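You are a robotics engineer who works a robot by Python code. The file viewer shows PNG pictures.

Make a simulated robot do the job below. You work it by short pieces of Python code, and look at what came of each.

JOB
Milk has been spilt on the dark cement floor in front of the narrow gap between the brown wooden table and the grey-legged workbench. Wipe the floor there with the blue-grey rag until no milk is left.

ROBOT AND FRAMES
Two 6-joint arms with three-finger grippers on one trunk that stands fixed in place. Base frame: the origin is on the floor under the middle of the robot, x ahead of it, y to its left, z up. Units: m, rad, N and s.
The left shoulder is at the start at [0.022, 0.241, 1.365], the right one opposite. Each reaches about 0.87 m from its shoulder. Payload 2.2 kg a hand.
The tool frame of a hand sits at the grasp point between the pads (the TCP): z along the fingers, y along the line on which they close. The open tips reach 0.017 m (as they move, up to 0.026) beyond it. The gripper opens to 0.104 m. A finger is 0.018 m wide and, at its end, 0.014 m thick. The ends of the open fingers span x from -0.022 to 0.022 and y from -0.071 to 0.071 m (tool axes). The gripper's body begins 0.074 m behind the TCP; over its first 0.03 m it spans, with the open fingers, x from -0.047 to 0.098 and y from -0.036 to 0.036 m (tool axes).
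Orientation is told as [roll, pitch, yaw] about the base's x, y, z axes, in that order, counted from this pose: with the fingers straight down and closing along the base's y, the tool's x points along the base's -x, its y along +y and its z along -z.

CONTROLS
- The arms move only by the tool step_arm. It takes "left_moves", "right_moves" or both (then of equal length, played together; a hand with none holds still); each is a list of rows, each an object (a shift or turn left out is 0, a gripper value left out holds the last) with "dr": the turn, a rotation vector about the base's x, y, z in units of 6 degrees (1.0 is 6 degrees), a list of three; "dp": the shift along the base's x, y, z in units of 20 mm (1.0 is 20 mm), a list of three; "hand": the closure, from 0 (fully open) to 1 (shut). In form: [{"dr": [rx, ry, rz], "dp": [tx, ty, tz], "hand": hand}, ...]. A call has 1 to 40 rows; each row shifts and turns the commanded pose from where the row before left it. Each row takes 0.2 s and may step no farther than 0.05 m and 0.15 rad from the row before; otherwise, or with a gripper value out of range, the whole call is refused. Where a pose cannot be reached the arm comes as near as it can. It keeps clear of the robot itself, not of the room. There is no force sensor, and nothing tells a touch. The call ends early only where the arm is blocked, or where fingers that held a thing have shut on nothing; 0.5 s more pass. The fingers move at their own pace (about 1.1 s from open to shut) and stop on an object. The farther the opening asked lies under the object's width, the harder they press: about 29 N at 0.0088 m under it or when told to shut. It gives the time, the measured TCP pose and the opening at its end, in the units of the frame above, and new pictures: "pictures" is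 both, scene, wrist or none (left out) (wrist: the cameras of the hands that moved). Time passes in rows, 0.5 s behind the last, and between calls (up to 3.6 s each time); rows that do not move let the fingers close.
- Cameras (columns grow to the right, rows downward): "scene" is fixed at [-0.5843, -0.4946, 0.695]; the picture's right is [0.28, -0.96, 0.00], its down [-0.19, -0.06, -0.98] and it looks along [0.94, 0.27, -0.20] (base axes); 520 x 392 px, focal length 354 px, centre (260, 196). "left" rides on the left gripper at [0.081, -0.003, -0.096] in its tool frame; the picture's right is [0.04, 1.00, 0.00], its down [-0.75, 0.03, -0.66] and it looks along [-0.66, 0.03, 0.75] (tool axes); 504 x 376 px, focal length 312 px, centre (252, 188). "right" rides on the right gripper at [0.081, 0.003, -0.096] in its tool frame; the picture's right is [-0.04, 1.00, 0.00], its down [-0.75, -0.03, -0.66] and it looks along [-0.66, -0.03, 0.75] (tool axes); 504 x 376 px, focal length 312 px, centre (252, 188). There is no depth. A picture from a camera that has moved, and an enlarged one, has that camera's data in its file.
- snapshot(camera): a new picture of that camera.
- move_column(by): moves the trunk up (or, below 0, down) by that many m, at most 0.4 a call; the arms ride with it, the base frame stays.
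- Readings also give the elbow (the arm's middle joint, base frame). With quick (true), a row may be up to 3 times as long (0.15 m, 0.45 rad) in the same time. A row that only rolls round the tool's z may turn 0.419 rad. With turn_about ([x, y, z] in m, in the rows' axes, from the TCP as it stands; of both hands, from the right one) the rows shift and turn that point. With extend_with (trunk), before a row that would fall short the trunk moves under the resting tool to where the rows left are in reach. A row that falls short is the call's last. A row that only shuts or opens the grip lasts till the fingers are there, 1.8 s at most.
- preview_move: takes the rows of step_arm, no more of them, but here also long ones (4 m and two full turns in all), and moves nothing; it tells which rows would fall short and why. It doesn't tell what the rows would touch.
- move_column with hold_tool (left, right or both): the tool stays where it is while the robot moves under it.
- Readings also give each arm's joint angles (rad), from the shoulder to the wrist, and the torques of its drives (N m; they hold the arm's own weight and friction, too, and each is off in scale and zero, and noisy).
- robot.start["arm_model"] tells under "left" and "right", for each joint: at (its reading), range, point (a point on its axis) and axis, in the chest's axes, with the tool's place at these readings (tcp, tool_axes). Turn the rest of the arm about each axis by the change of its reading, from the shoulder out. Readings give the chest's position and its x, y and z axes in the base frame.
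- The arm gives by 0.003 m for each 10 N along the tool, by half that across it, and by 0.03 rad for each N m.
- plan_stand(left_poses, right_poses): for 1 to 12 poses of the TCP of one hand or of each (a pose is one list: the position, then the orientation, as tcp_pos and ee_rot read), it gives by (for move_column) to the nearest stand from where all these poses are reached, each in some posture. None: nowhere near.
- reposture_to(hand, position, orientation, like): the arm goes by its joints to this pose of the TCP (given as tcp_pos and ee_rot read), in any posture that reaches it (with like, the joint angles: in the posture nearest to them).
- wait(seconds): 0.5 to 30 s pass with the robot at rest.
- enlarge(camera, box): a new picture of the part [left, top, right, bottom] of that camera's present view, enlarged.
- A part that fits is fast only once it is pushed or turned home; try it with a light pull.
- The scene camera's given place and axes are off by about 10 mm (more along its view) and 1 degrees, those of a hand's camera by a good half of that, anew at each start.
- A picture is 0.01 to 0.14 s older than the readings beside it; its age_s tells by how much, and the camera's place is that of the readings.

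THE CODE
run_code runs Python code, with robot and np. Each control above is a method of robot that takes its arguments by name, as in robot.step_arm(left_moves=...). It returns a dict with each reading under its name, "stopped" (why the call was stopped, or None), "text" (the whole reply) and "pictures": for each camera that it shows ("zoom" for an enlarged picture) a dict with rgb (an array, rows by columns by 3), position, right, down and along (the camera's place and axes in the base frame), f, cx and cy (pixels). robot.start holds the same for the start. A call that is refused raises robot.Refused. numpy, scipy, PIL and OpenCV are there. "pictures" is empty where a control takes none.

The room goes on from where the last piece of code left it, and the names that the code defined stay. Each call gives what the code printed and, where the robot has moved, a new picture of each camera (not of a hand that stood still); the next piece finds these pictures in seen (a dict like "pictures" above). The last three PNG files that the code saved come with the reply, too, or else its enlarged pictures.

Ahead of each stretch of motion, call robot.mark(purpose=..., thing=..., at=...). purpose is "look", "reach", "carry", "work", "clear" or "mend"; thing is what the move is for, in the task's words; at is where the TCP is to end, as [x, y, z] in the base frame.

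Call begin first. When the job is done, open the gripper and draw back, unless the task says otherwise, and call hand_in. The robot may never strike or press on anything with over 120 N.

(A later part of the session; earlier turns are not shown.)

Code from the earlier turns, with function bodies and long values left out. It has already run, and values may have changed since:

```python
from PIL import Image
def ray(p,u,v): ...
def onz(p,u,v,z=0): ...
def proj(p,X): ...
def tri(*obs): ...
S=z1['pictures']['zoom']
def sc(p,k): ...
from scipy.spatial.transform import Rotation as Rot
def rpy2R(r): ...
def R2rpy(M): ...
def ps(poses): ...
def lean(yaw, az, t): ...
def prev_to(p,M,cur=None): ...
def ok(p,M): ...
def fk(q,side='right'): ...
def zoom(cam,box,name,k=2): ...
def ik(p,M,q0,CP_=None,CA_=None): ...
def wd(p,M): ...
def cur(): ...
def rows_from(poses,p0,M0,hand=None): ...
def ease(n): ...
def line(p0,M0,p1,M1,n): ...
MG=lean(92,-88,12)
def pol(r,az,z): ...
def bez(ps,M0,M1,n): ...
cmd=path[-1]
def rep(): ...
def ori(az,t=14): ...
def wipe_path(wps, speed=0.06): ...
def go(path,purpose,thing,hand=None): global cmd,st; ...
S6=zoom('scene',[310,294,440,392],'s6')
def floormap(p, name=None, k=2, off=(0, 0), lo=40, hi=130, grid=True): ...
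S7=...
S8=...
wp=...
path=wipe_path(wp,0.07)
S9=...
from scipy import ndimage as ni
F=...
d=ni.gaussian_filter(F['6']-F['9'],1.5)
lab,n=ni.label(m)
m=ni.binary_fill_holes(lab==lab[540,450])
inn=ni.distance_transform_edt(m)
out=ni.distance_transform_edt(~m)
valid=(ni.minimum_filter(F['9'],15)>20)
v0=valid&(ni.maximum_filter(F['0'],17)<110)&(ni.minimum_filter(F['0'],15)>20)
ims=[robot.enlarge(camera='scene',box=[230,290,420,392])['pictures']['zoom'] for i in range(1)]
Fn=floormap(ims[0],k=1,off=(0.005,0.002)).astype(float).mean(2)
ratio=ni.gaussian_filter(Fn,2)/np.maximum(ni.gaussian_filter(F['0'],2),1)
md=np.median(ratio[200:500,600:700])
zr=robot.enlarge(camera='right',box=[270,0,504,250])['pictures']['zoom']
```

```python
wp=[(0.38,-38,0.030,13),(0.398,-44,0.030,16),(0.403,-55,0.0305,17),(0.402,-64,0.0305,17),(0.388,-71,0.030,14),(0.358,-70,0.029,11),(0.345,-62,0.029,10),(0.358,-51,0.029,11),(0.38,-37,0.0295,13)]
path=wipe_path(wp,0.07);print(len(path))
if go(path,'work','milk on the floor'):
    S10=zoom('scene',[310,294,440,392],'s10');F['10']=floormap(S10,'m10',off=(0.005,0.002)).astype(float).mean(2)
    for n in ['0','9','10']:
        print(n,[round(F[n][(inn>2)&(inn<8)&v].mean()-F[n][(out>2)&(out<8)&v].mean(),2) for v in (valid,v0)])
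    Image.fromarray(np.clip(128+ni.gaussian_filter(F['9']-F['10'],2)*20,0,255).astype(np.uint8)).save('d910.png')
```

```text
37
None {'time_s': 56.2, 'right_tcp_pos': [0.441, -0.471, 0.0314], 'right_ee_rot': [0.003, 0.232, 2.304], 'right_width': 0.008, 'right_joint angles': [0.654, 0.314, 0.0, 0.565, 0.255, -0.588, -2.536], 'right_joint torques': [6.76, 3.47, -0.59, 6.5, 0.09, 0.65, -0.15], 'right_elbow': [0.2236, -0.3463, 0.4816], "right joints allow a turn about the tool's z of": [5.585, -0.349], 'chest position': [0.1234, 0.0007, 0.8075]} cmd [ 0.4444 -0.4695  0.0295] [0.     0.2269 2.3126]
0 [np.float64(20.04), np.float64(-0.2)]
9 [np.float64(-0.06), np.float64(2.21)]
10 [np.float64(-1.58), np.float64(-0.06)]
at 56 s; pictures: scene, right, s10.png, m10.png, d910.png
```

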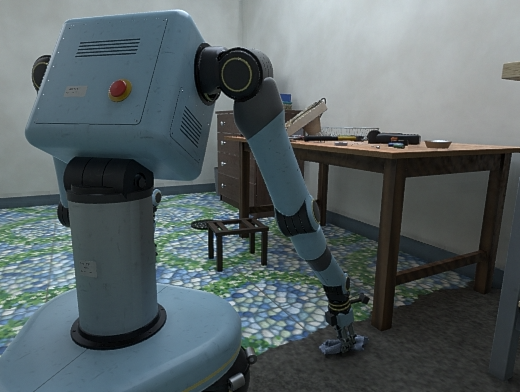

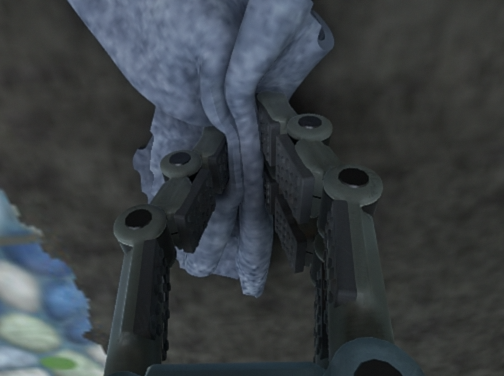

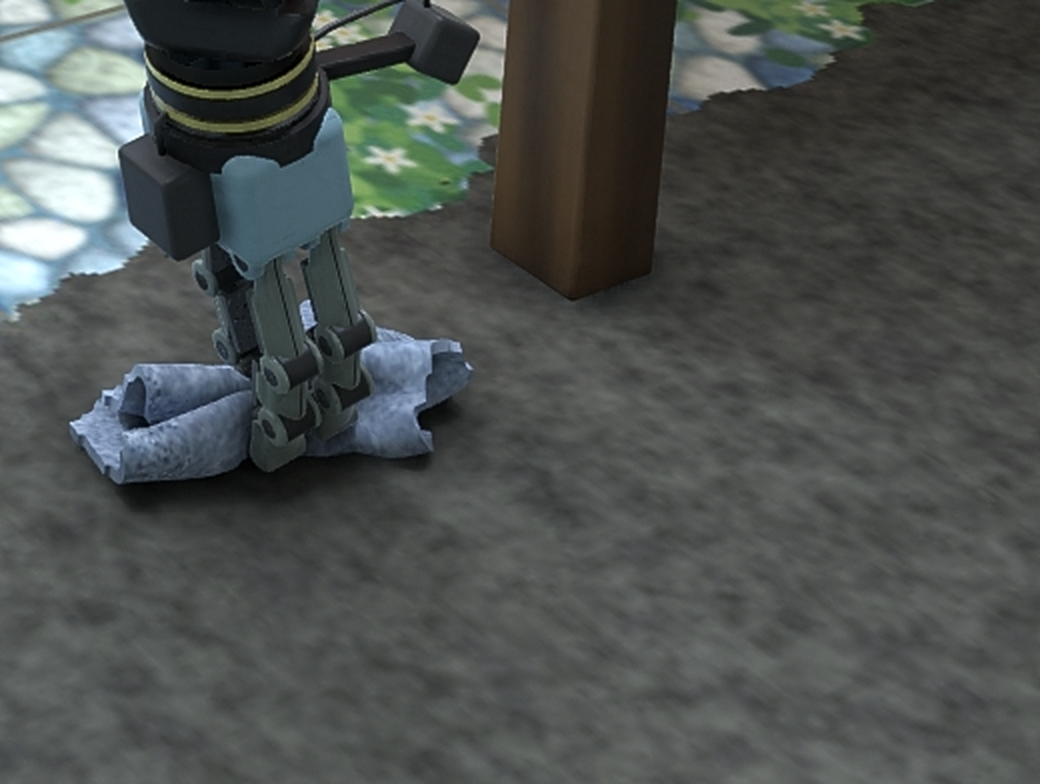

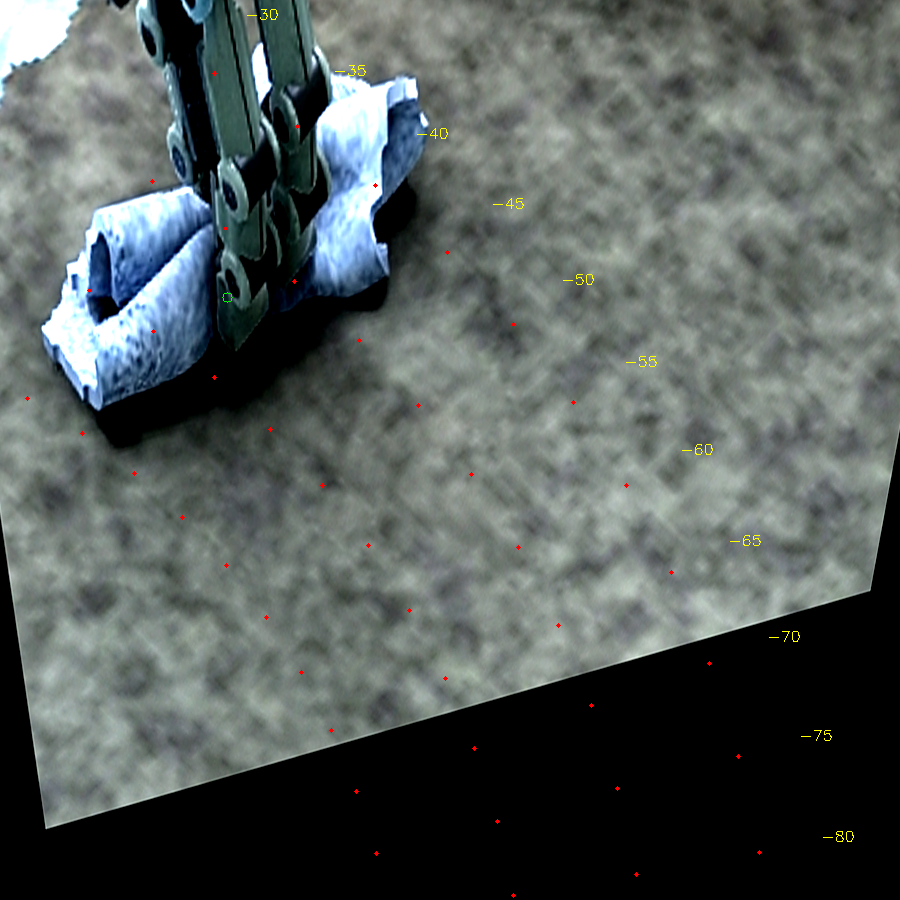

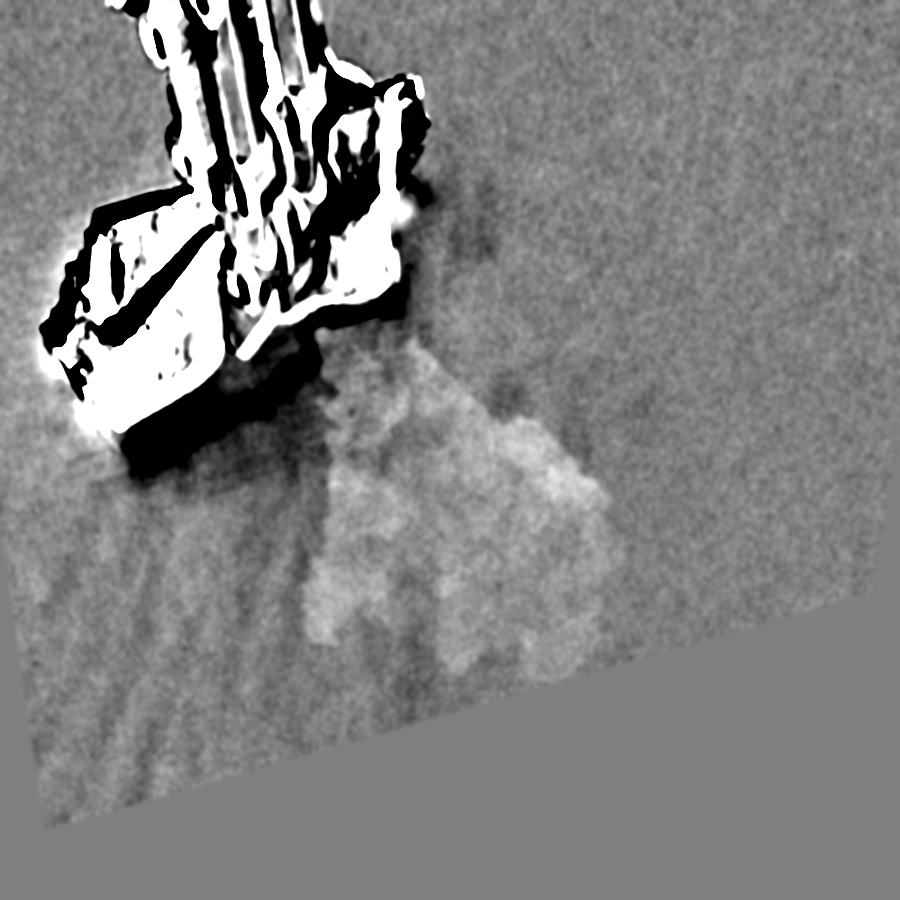

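```python
pool=(F['6']>125)&m&(np.indices(m.shape)[1]>490)
near=ni.distance_transform_edt(~pool)<22
for n in ['6','7','8','9','10']:
    print(n,round(F[n][(inn>1)&(inn<6)&near].mean()-F[n][(out>1)&(out<6)&near].mean(),2),round(F[n][pool].mean()-F[n][(out>3)&near].mean(),2))
z=robot.enlarge(camera='scene',box=[335,330,418,392])['pictures']['zoom']
Image.fromarray(np.clip((z['rgb'].astype(float)-45)*3.6,0,255).astype(np.uint8)).resize((1040,784),Image.LANCZOS).save('zz.png')
```

```text
6 43.21 54.87
7 2.75 20.06
8 0.35 7.67
9 -1.07 0.58
10 -1.52 -2.36
at 56 s; pictures: zz.png
```

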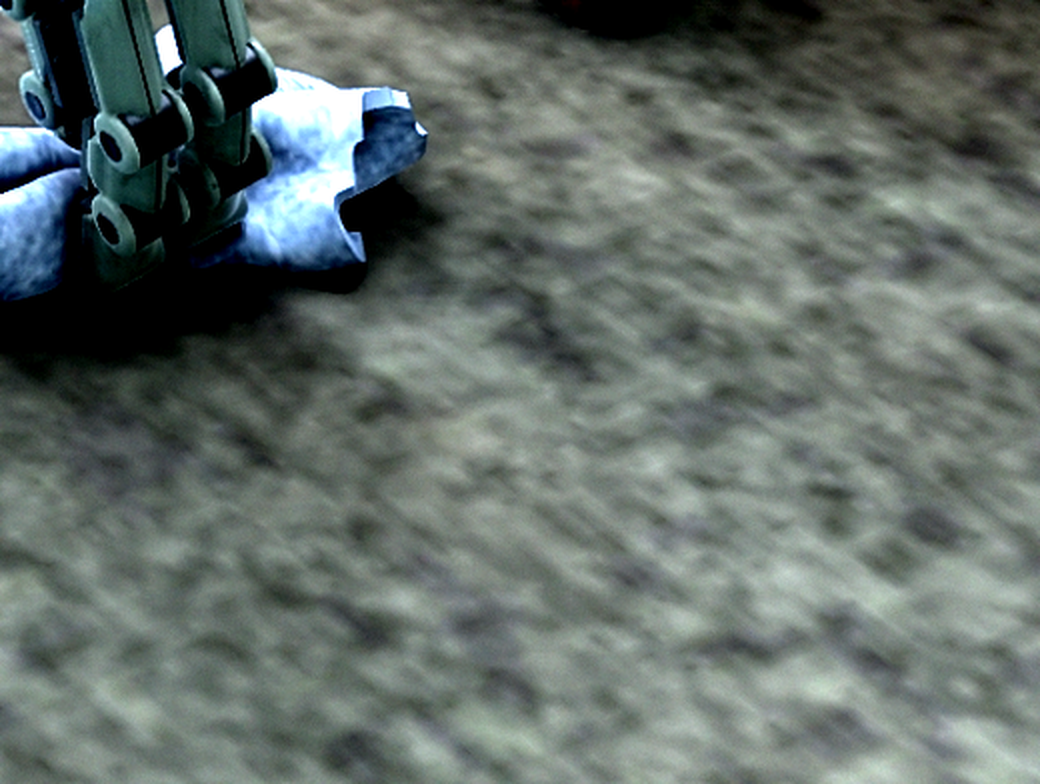

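```python
D=np.array([0.468,-0.291,0.035])
path=bez([cmd[0],cmd[0]+[0,0.01,0.085],D+[0,-0.01,0.085],D],cmd[1],MG,15)
if go(path,'carry','blue-grey rag'):
    S11=zoom('scene',[230,290,420,392],'s11')
    Fn=floormap(S11,'m11',off=(0.005,0.002)).astype(float).mean(2)
    ratio=ni.gaussian_filter(Fn,2)/np.maximum(ni.gaussian_filter(F['0'],2),1)
    md=np.median(ratio[250:650,200:320])
    Image.fromarray(np.clip(128+(ratio/md-1)*700,0,255).astype(np.uint8)).save('ratio.png')
```

```text
None {'time_s': 60.0, 'right_tcp_pos': [0.4688, -0.2904, 0.0381], 'right_ee_rot': [-0.004, 0.211, 1.61], 'right_width': 0.008, 'right_joint angles': [0.693, 0.009, 0.0, 0.688, -0.262, -0.892, -1.445], 'right_joint torques': [6.06, 0.24, -0.72, 5.12, 0.08, -0.17, 0.01], 'right_elbow': [0.2383, -0.2448, 0.4675], "right joints allow a turn about the tool's z of": [4.363, -1.571], 'chest position': [0.1233, 0.0005, 0.8075]} cmd [ 0.468 -0.291  0.035] [0.     0.2094 1.6057]
at 60 s; pictures: scene, right, s11.png, m11.png, ratio.png
```

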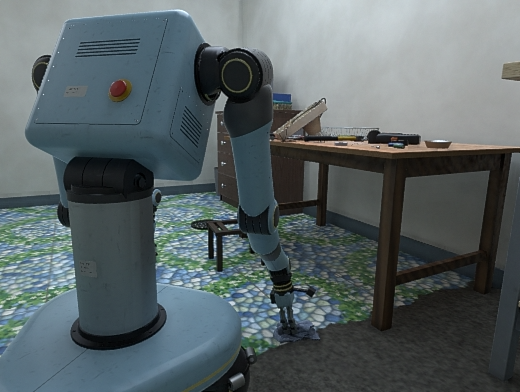

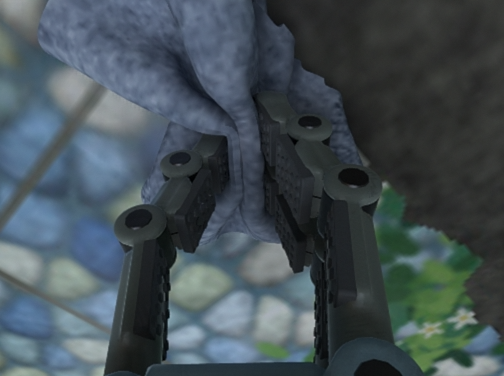

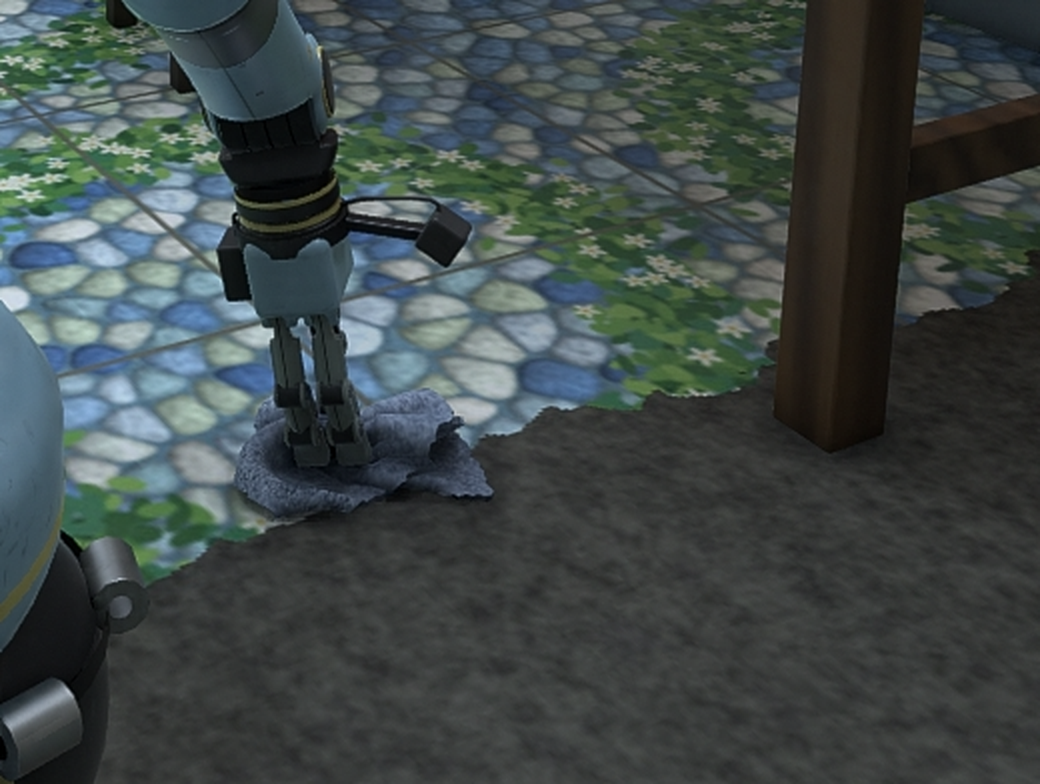

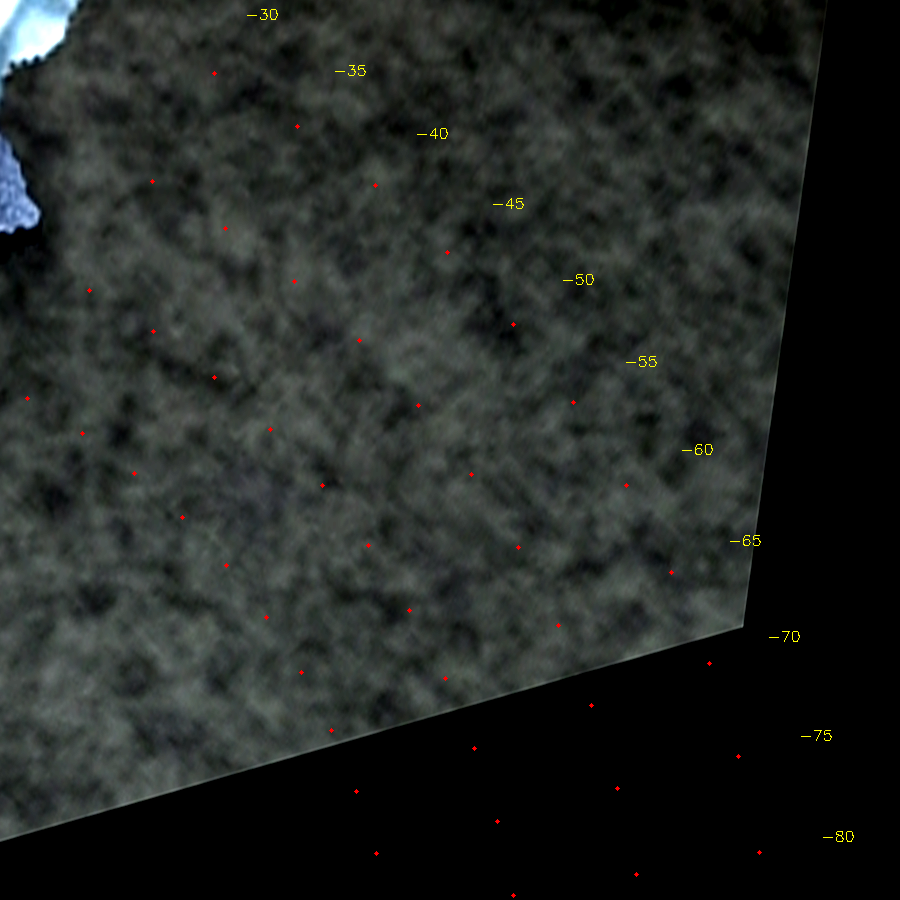

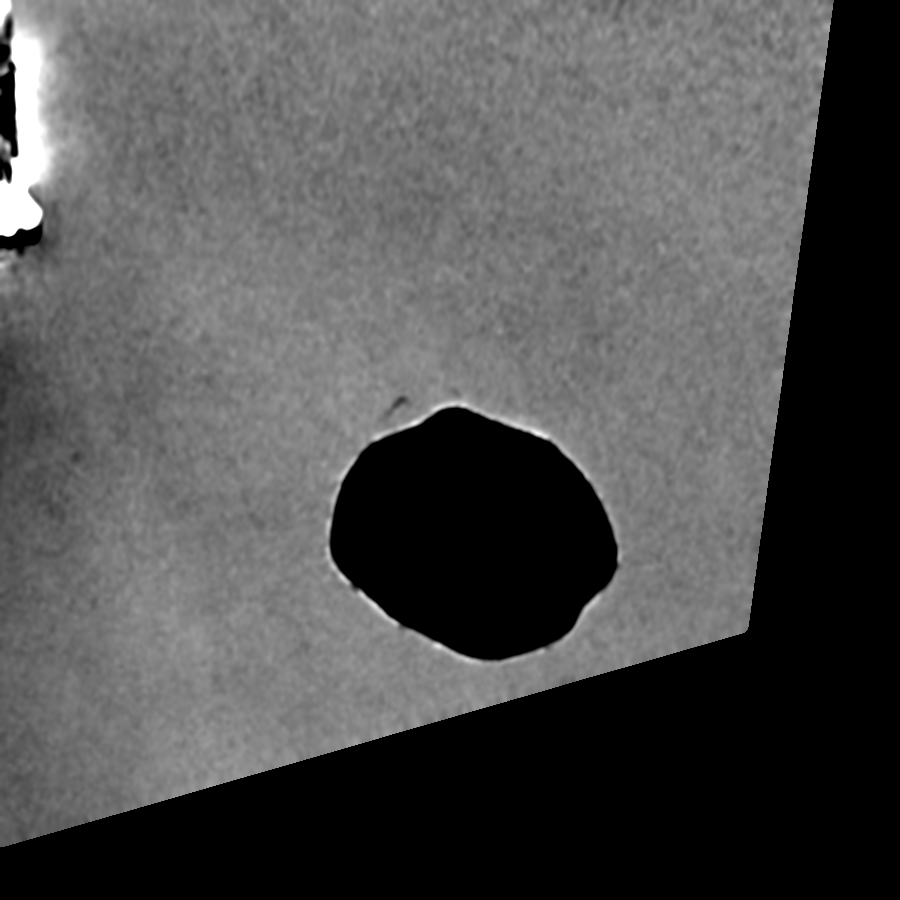

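```python
Hm=np.array([0.27,-0.38,0.30])
path=bez([D,D+[0,0.02,0.15],Hm+[0.09,0.04,-0.04],Hm],MG,MG,18)
rv=Rot.from_matrix(rpy2R([0,0,0])@MG.T).as_rotvec()
ss=np.r_[np.zeros(3),np.cumsum(np.minimum(1,np.minimum(np.arange(1,16),np.arange(15,0,-1))/3))];ss/=ss[-1]
path=[(D,MG)]+[(p,Rot.from_rotvec(rv*s).as_matrix()@MG) for (p,_),s in zip(path,ss)]
if go(path,'clear','blue-grey rag',hand=[0.4,0.3,0.15]+[0.0]*16):
    z=robot.enlarge(camera='right',box=[0,0,280,209])['pictures']['zoom']
    Image.fromarray(np.clip((z['rgb'].astype(float)-20)*3.5,0,255).astype(np.uint8)).resize((1008,752),Image.LANCZOS).save('zz.png')
    S12=zoom('scene',[230,290,420,392],'s12')
```

```text
None {'time_s': 64.8, 'right_tcp_pos': [0.268, -0.3792, 0.3012], 'right_ee_rot': [0.001, 0.001, 0.004], 'right_width': 0.104, 'right_joint angles': [-0.335, 0.949, 0.0, 2.244, 0.623, -1.236, 0.564], 'right_joint torques': [-0.33, 5.79, -0.66, 7.02, -0.09, -0.07, -0.09], 'right_elbow': [0.0119, -0.5193, 0.6414], "right joints allow a turn about the tool's z of": [2.443, -3.491], 'chest position': [0.1235, 0.0003, 0.8074]} cmd [ 0.27 -0.38  0.3 ] [ 0.  0. -0.]
at 65 s; pictures: scene, right, zz.png, s12.png
```

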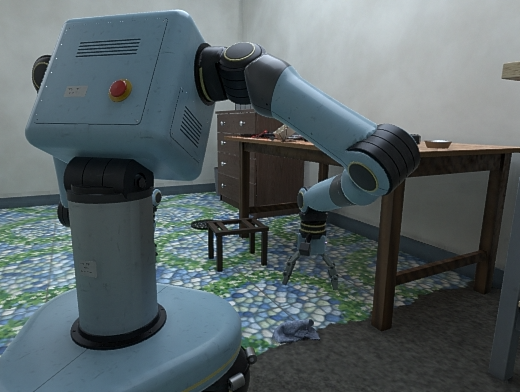

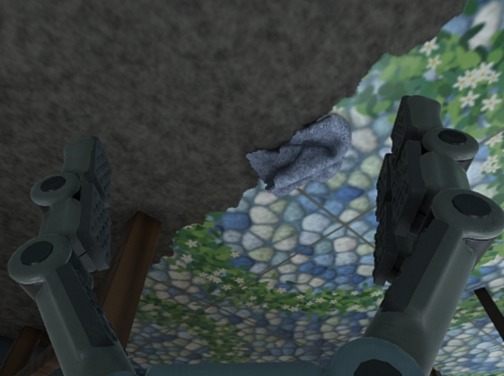

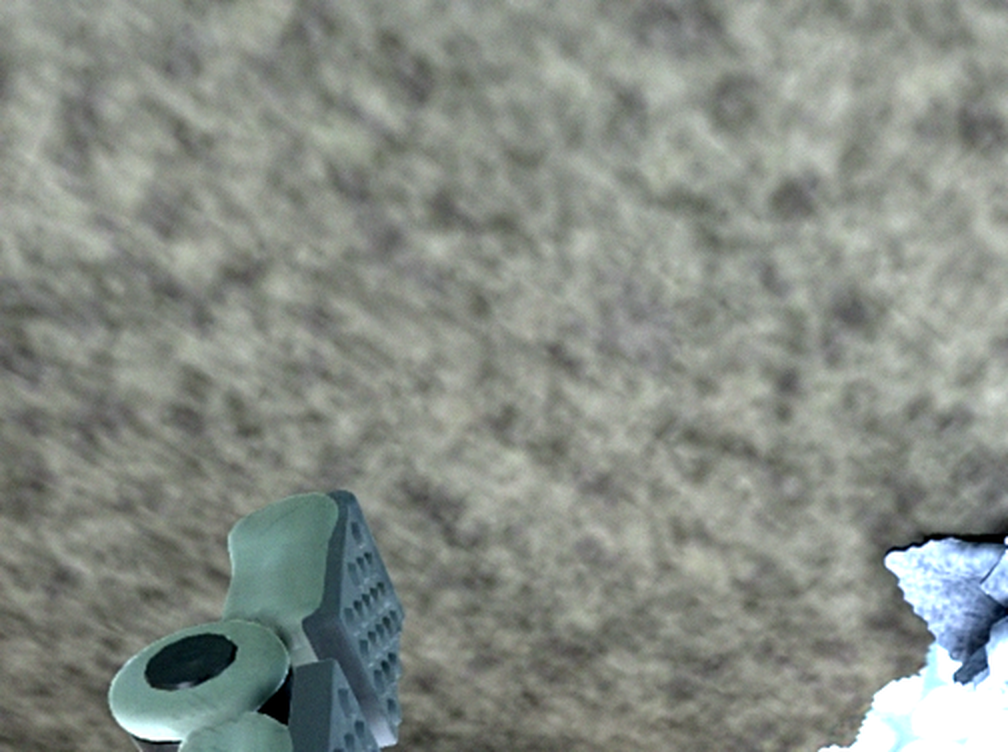

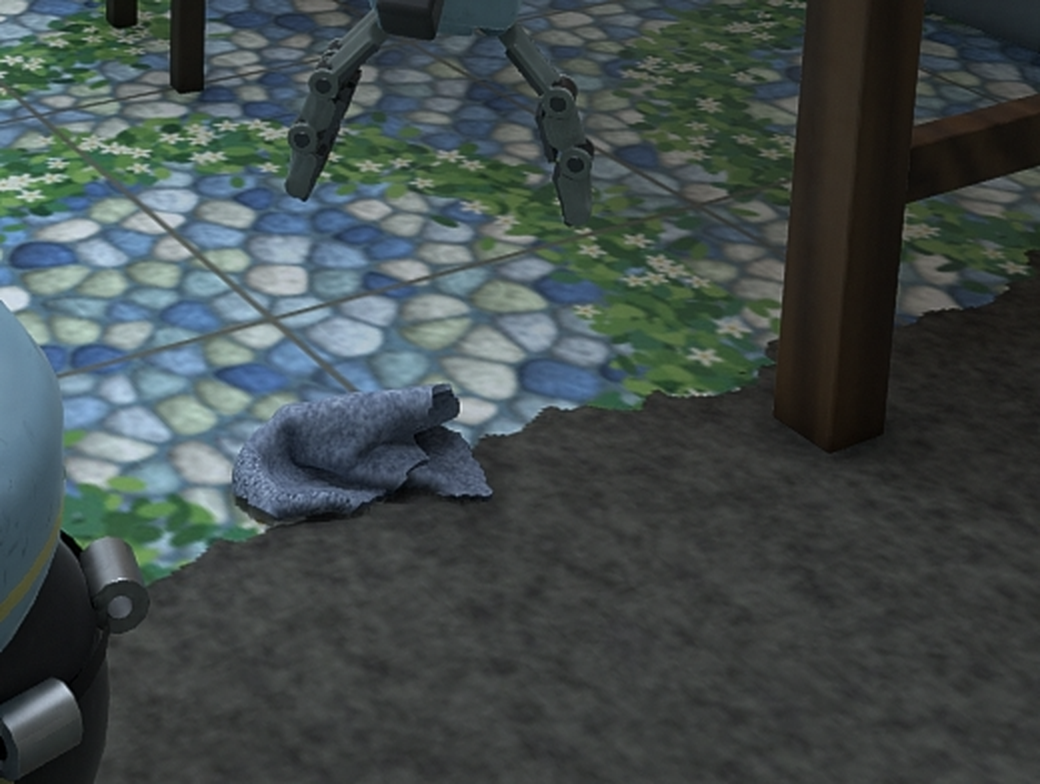

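Request:
hand_in()

```text
Handed in.
```

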